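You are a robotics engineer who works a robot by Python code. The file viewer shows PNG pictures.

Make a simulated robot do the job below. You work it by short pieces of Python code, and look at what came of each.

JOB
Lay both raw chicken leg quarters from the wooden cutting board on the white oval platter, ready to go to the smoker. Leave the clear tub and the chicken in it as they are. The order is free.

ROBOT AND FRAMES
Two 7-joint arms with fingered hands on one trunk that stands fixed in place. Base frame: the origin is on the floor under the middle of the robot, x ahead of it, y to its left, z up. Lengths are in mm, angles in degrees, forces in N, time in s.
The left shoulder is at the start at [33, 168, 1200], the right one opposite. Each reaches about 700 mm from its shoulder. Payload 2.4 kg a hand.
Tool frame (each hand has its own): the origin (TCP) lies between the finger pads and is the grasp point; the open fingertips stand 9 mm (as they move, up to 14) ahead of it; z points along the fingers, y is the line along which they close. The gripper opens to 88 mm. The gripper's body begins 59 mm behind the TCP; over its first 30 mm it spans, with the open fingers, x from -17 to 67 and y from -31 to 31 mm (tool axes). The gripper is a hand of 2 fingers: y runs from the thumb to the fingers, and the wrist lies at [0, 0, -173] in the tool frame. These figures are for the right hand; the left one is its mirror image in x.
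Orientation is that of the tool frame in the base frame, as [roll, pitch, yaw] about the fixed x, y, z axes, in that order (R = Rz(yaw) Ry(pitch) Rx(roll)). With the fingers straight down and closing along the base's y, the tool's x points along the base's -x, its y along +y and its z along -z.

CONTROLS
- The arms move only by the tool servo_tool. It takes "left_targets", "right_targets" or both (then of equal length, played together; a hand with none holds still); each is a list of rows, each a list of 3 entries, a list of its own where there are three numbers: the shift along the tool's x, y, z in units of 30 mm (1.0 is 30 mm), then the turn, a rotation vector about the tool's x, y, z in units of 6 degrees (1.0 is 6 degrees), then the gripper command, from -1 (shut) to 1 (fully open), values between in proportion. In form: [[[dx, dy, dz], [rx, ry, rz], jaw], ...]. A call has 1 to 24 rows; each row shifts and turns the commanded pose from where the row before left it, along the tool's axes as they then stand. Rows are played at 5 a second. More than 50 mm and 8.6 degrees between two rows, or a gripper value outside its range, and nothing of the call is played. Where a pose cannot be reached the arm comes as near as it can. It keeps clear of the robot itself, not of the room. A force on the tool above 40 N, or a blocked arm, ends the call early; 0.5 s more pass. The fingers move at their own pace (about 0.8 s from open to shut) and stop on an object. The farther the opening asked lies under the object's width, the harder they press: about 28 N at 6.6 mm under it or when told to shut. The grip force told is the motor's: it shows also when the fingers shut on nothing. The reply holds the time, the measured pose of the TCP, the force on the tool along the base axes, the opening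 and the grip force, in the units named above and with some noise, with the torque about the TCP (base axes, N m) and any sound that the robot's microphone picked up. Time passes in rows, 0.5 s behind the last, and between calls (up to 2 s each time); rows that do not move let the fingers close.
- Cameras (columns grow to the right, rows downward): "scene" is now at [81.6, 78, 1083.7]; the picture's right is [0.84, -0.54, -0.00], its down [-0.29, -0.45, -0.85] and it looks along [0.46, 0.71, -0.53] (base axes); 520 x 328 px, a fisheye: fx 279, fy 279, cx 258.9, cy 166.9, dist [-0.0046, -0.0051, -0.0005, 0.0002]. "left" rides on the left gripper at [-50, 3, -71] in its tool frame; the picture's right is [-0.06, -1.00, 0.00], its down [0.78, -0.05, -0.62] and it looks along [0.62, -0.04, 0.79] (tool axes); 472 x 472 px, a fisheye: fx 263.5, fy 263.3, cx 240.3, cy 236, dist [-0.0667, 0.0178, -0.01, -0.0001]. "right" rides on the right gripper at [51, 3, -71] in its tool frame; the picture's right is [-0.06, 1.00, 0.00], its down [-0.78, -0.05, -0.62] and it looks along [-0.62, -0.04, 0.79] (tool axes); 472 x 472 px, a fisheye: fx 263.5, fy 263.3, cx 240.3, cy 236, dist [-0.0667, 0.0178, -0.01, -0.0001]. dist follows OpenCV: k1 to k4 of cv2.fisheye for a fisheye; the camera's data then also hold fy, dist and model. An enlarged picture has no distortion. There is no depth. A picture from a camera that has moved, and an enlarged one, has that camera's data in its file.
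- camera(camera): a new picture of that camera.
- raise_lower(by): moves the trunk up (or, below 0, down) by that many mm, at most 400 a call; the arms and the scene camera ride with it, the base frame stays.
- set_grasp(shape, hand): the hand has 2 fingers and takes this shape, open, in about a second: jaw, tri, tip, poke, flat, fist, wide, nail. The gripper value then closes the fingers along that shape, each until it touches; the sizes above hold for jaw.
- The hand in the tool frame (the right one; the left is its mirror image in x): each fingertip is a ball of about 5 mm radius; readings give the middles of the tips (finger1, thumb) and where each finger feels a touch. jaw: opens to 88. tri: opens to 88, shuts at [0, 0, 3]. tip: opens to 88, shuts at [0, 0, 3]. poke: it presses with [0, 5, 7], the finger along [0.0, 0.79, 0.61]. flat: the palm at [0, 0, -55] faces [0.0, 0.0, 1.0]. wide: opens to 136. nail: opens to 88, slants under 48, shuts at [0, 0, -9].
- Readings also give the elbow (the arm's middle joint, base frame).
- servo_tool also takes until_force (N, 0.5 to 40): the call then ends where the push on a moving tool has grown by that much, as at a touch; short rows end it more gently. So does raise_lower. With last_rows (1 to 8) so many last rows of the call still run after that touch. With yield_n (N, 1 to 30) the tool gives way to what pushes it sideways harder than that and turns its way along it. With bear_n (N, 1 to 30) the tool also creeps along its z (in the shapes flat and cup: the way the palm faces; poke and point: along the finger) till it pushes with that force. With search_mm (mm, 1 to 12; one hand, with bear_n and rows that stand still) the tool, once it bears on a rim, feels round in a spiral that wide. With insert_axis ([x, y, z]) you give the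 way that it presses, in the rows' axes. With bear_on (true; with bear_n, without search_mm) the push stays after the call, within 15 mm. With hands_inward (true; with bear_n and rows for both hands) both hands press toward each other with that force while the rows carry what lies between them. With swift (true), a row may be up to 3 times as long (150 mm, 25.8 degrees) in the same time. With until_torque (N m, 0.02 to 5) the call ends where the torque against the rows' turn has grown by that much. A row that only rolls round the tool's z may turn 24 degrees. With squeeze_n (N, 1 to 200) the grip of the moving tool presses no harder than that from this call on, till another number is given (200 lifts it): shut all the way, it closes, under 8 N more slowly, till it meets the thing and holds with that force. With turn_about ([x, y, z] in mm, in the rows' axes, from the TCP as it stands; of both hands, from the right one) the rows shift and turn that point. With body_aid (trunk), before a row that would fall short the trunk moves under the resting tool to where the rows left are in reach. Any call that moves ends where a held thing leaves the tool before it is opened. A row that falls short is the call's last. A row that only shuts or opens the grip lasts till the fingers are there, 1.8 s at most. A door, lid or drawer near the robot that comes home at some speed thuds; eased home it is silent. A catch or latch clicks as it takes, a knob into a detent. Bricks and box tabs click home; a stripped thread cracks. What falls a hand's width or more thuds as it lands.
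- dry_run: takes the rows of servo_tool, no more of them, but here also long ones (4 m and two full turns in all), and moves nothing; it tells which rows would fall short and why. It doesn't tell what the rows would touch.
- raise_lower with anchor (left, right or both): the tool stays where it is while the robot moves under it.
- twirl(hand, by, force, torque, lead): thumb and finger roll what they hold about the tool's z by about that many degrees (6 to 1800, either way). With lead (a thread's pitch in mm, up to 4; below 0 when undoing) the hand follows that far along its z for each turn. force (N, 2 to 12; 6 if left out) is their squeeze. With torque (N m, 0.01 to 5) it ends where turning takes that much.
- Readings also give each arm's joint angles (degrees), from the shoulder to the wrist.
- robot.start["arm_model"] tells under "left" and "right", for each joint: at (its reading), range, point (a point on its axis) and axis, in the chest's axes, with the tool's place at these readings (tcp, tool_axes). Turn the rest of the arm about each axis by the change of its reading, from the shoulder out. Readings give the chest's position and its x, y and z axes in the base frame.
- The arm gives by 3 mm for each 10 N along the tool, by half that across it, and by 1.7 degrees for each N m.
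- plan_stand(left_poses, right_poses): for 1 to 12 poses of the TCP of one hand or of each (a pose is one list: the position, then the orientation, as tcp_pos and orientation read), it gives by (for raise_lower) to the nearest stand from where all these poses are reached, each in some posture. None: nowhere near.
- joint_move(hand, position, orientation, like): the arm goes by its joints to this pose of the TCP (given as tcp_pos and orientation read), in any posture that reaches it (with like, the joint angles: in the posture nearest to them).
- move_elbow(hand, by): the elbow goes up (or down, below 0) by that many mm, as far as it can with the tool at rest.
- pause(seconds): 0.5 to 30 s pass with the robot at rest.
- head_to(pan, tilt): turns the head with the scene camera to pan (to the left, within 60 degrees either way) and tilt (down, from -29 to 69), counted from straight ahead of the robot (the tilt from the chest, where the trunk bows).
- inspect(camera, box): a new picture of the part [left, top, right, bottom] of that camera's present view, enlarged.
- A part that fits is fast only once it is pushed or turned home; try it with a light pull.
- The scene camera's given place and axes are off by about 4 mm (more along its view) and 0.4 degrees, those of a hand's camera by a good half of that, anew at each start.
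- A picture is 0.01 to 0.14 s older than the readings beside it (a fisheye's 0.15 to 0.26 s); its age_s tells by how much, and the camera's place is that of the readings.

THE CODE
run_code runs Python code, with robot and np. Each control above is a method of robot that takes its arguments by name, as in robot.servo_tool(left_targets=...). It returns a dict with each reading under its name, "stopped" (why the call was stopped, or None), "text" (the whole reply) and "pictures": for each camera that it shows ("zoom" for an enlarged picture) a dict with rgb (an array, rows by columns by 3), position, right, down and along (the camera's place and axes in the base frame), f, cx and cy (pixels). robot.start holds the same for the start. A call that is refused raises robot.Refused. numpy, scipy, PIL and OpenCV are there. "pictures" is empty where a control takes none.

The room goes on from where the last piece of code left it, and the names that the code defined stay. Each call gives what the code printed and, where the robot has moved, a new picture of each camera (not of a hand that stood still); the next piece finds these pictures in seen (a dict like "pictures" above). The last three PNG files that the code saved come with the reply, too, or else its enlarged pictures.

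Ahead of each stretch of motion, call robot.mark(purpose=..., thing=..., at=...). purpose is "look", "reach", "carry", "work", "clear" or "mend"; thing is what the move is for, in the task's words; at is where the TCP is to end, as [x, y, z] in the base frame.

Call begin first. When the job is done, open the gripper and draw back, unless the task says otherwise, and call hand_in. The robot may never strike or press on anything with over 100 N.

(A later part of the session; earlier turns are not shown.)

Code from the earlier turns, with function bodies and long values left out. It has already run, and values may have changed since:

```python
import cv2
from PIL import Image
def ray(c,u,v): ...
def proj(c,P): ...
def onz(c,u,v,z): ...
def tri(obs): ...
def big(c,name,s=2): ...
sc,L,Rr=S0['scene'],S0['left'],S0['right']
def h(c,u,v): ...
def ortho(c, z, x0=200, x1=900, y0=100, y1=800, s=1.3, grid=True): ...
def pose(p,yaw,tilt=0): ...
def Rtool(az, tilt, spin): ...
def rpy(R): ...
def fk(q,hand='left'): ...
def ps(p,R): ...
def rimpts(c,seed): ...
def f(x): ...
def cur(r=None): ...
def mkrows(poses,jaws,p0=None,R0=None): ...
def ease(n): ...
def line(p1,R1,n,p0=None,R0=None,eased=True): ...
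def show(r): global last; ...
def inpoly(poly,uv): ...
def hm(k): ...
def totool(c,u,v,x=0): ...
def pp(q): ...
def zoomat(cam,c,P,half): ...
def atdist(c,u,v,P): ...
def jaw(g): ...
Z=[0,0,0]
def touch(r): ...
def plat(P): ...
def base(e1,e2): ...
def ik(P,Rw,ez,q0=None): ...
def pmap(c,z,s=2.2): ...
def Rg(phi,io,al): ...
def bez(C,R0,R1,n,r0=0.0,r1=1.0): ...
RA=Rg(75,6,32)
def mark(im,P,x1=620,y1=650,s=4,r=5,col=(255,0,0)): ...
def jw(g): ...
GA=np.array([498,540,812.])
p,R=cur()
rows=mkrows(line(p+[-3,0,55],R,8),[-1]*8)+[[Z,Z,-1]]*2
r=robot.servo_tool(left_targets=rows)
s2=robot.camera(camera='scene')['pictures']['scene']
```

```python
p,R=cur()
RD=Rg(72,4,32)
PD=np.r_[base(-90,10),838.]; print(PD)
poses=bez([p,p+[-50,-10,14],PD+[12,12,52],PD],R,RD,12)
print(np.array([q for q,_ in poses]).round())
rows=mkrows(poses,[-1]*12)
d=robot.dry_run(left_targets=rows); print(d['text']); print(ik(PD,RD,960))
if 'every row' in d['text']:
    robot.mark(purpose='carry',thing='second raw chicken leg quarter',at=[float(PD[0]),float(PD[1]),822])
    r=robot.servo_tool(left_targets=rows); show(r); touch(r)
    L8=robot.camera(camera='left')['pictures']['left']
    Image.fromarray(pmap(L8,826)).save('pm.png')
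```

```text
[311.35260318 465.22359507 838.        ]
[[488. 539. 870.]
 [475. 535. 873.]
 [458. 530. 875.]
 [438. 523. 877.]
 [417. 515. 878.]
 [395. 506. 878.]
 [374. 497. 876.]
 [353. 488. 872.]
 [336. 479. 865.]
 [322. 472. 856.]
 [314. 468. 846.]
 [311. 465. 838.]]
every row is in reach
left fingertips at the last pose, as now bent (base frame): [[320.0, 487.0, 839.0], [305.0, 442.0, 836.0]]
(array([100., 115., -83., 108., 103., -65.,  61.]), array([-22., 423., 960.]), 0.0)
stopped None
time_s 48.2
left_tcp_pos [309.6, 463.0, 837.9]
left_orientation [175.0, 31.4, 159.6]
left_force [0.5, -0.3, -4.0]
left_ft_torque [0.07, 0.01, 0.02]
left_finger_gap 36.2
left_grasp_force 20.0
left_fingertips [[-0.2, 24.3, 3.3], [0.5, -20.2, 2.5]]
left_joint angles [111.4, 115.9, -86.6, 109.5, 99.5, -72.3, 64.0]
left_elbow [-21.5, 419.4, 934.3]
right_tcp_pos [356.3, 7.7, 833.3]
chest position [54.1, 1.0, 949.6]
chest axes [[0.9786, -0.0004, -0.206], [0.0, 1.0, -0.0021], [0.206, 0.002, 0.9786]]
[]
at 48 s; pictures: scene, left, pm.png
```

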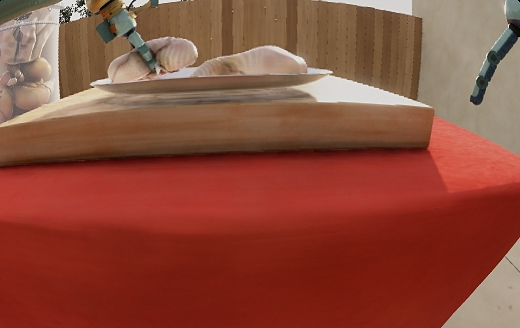

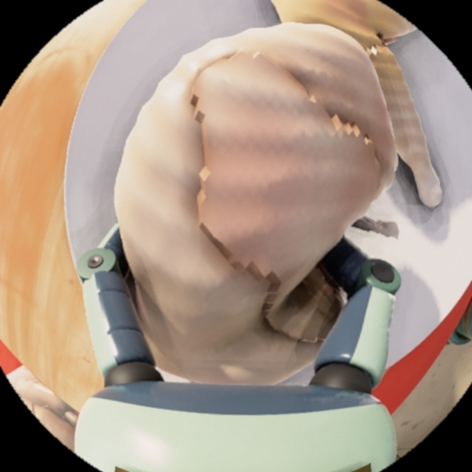

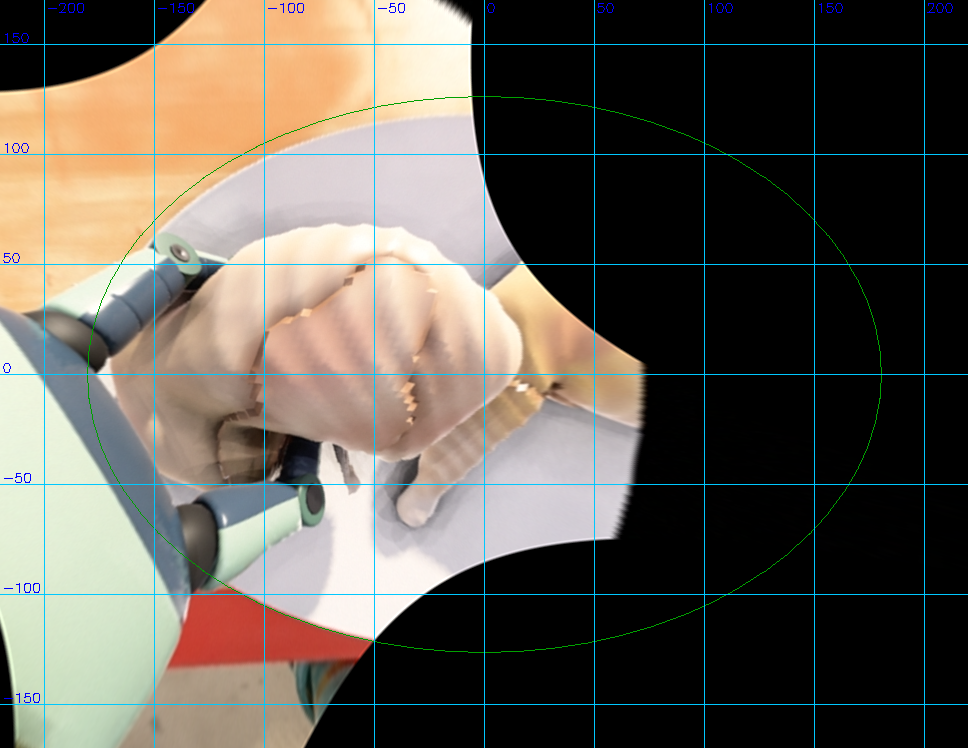

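```python
p,R=cur()
RE=Rg(70,2,20); PE=np.r_[base(-87,10),818.]
rows=mkrows(line(PE,RE,6),[-1]*6)
print(robot.dry_run(left_targets=rows)['text'])
r=robot.servo_tool(left_targets=rows,until_force=5); show(r); touch(r)
s2=robot.camera(camera='scene')['pictures']['scene']
sA2=zoomat('scene',s2,[320,455,840],70)
```

```text
every row is in reach
left fingertips at the last pose, as now bent (base frame): [[324.0, 485.0, 818.0], [308.0, 443.0, 817.0]]
stopped stopped in row 6 (left hand): the force on the tool changed by as much as was asked; the commanded pose now lies on the row's line, as far along as the tool got
time_s 50.1
left_tcp_pos [312.8, 463.3, 823.4]
left_orientation [177.9, 21.4, 159.4]
left_force [1.3, -2.6, -0.3]
left_ft_torque [0.14, 0.04, -0.01]
left_finger_gap 35.6
left_grasp_force 20.0
left_fingertips [[0.0, 24.8, 2.2], [0.5, -20.2, 2.5]]
left_joint angles [107.2, 109.6, -85.2, 105.2, 97.9, -79.6, 65.3]
left_elbow [7.4, 431.1, 940.9]
right_tcp_pos [356.2, 7.8, 833.3]
chest position [54.0, 0.5, 949.8]
chest axes [[0.9786, -0.0004, -0.2058], [0.0, 1.0, -0.0015], [0.2058, 0.0015, 0.9786]]
[]
at 50 s; pictures: scene, left, 407_zoom.png
```

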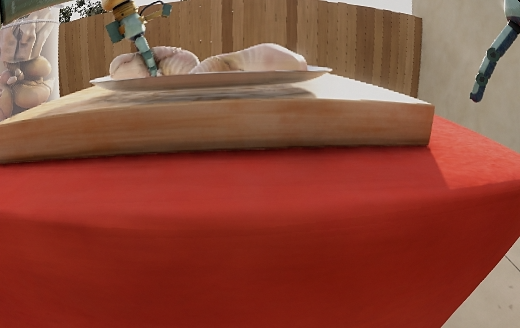

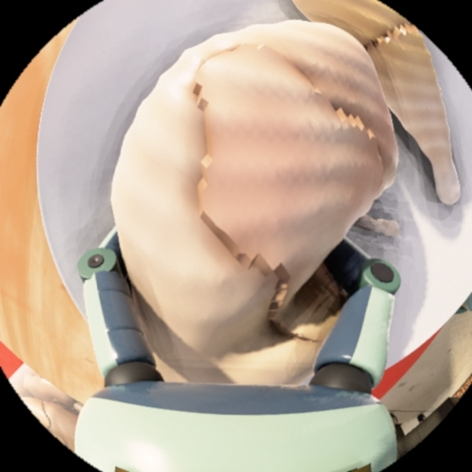

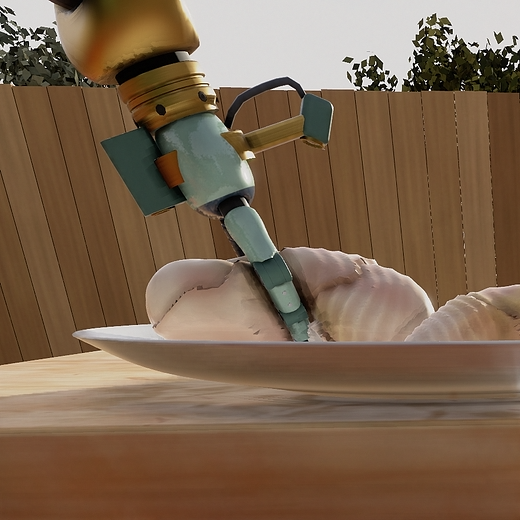

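```python
robot.mark(purpose='clear',thing='second raw chicken leg quarter',at=[290,440,960])
r=robot.servo_tool(left_targets=[[Z,Z,jw(g)] for g in (50,70,90,110,128,128)]); show(r); touch(r)
```

```text
stopped None
time_s 53.2
left_tcp_pos [314.4, 464.1, 822.2]
left_orientation [177.5, 21.6, 159.2]
left_force [0.6, 0.1, 0.0]
left_ft_torque [-0.01, -0.01, -0.03]
left_finger_gap 130.8
left_grasp_force 0.0
left_fingertips [[-0.8, 67.7, -7.2], [-0.4, -68.7, -11.0]]
left_joint angles [107.1, 109.8, -85.5, 105.5, 97.6, -79.0, 65.3]
left_elbow [3.5, 435.9, 942.1]
right_tcp_pos [356.1, 7.7, 833.4]
chest position [53.8, 0.8, 949.8]
chest axes [[0.9786, -0.0004, -0.2056], [0.0, 1.0, -0.0017], [0.2056, 0.0017, 0.9786]]
['left_mean force: [0.3, -1.1, 0.14]', 'right_mean force: [0.04, -0.08, 0.04]']
at 53 s; pictures: scene, left
```

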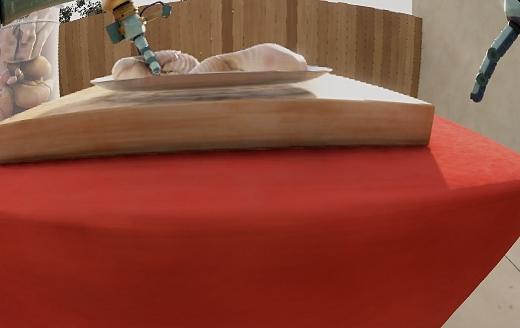

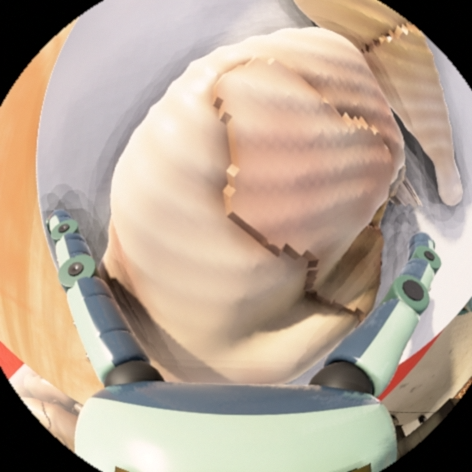

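```python
robot.mark(purpose='clear',thing='second raw chicken leg quarter',at=[314,464,1062])
r=robot.raise_lower(by=240); show(r)
L9=robot.camera(camera='left')['pictures']['left']
s3=robot.camera(camera='scene')['pictures']['scene']
Image.fromarray(pmap(L9,824)).save('pm.png')
zf=zoomat('scene',s3,[368,394,820],115)
Image.fromarray(np.array(zf['rgb'])).resize((900,900),Image.LANCZOS).save('final.png')
```

```text
stopped None
time_s 56.7
left_tcp_pos [314.0, 463.6, 1061.8]
left_orientation [177.6, 21.6, 159.3]
left_force [0.2, 0.1, 0.6]
left_ft_torque [-0.02, 0.0, 0.01]
left_finger_gap 130.8
left_grasp_force 0.0
left_fingertips [[-0.8, 67.7, -7.2], [-0.4, -68.7, -11.0]]
left_joint angles [58.5, 105.7, -56.7, 99.8, 105.6, -67.3, 64.7]
left_elbow [1.5, 435.7, 1229.1]
right_tcp_pos [357.6, 8.3, 1072.8]
chest position [17.9, 1.4, 1187.5]
chest axes [[0.9982, -0.0001, -0.0592], [0.0, 1.0, -0.0017], [0.0592, 0.0017, 0.9982]]
at 57 s; pictures: scene, right, left, pm.png, final.png
```

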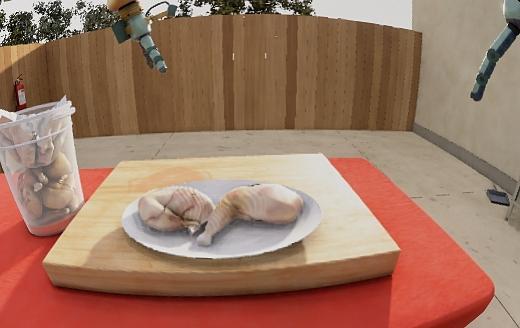

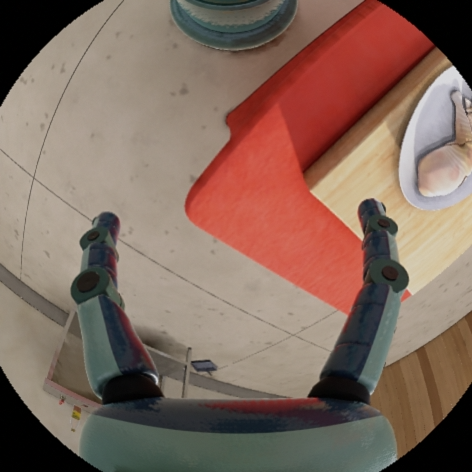

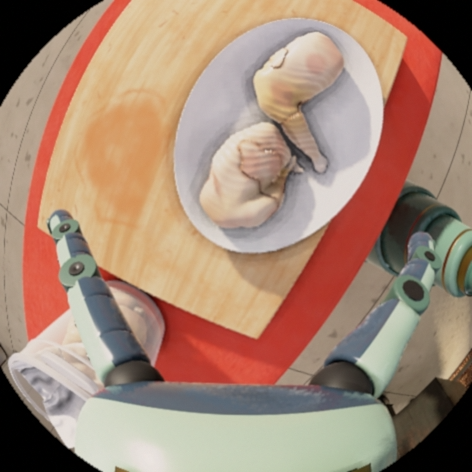

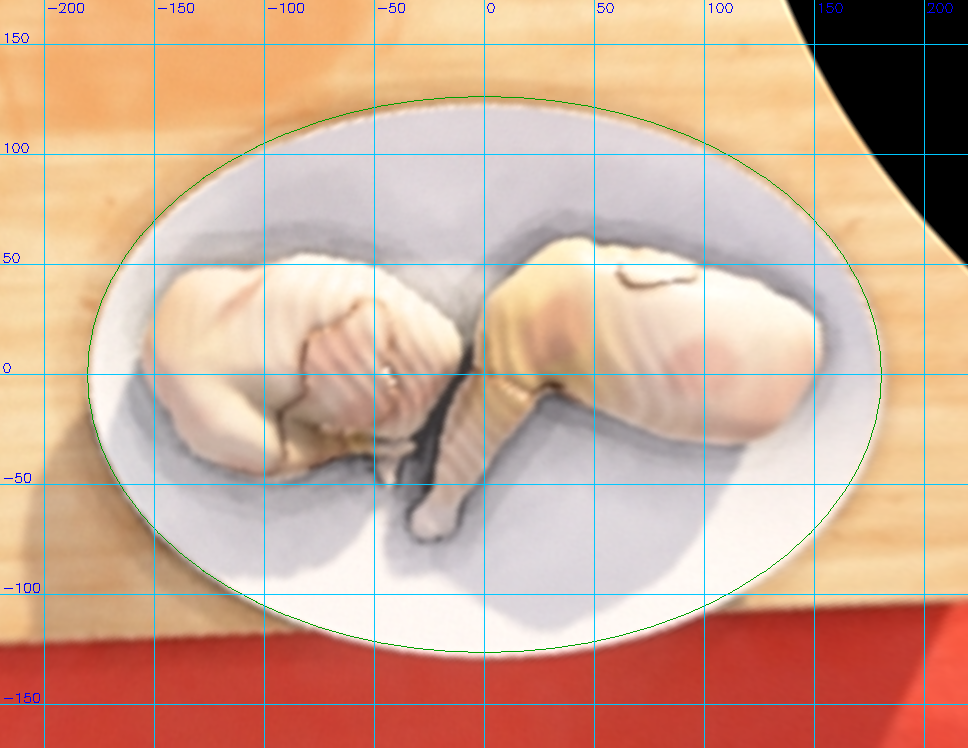

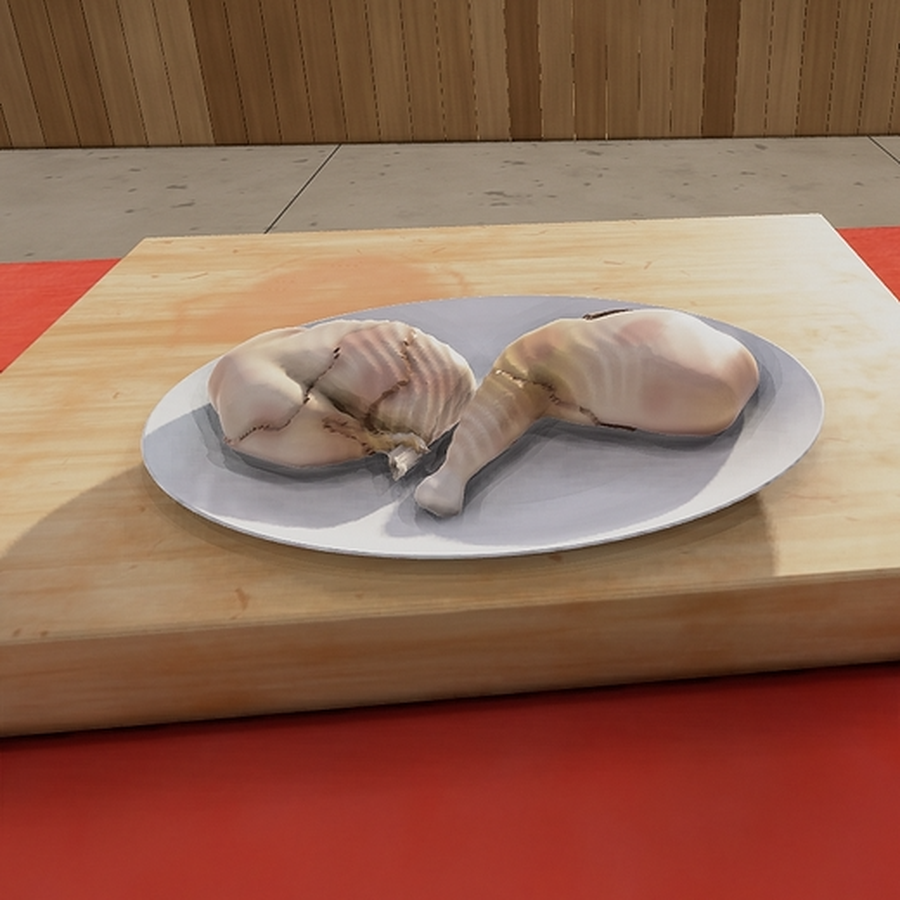

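```python
# warp both scene pictures to one virtual view of the tub
def view(c,T=np.array([105,715,870.]),n=400,w=380):
    d=T-np.array([81.6,78,1078]); d/=np.linalg.norm(d); rt=np.cross(d,[0,0,1]); rt/=np.linalg.norm(rt); dn=np.cross(d,rt)
    uu,vv=np.meshgrid(np.linspace(-w/2,w/2,n),np.linspace(-w/2,w/2,n))
    q=proj(c,(T+uu[...,None]*rt+vv[...,None]*dn).reshape(-1,3)).reshape(n,n,2).astype(np.float32)
    return cv2.remap(np.array(c['rgb']).astype(np.uint8),q[...,0],q[...,1],cv2.INTER_CUBIC)
Image.fromarray(np.hstack([view(sc),view(s3)])).save('tub.png')
```

```text
at 57 s; pictures: tub.png
```

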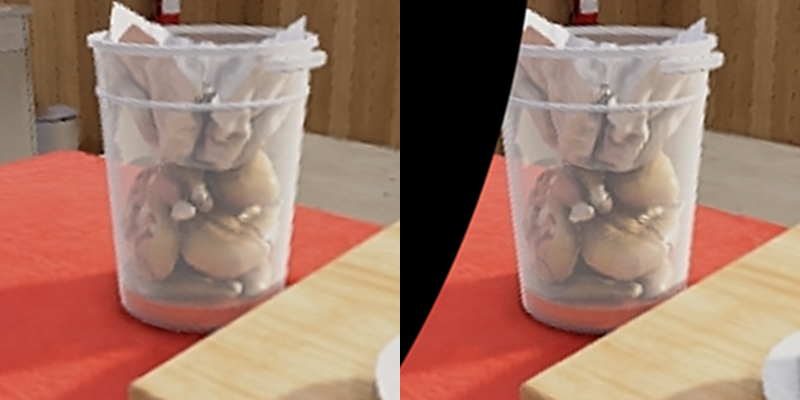

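Request:
hand_in()

```text
Handed in.
```

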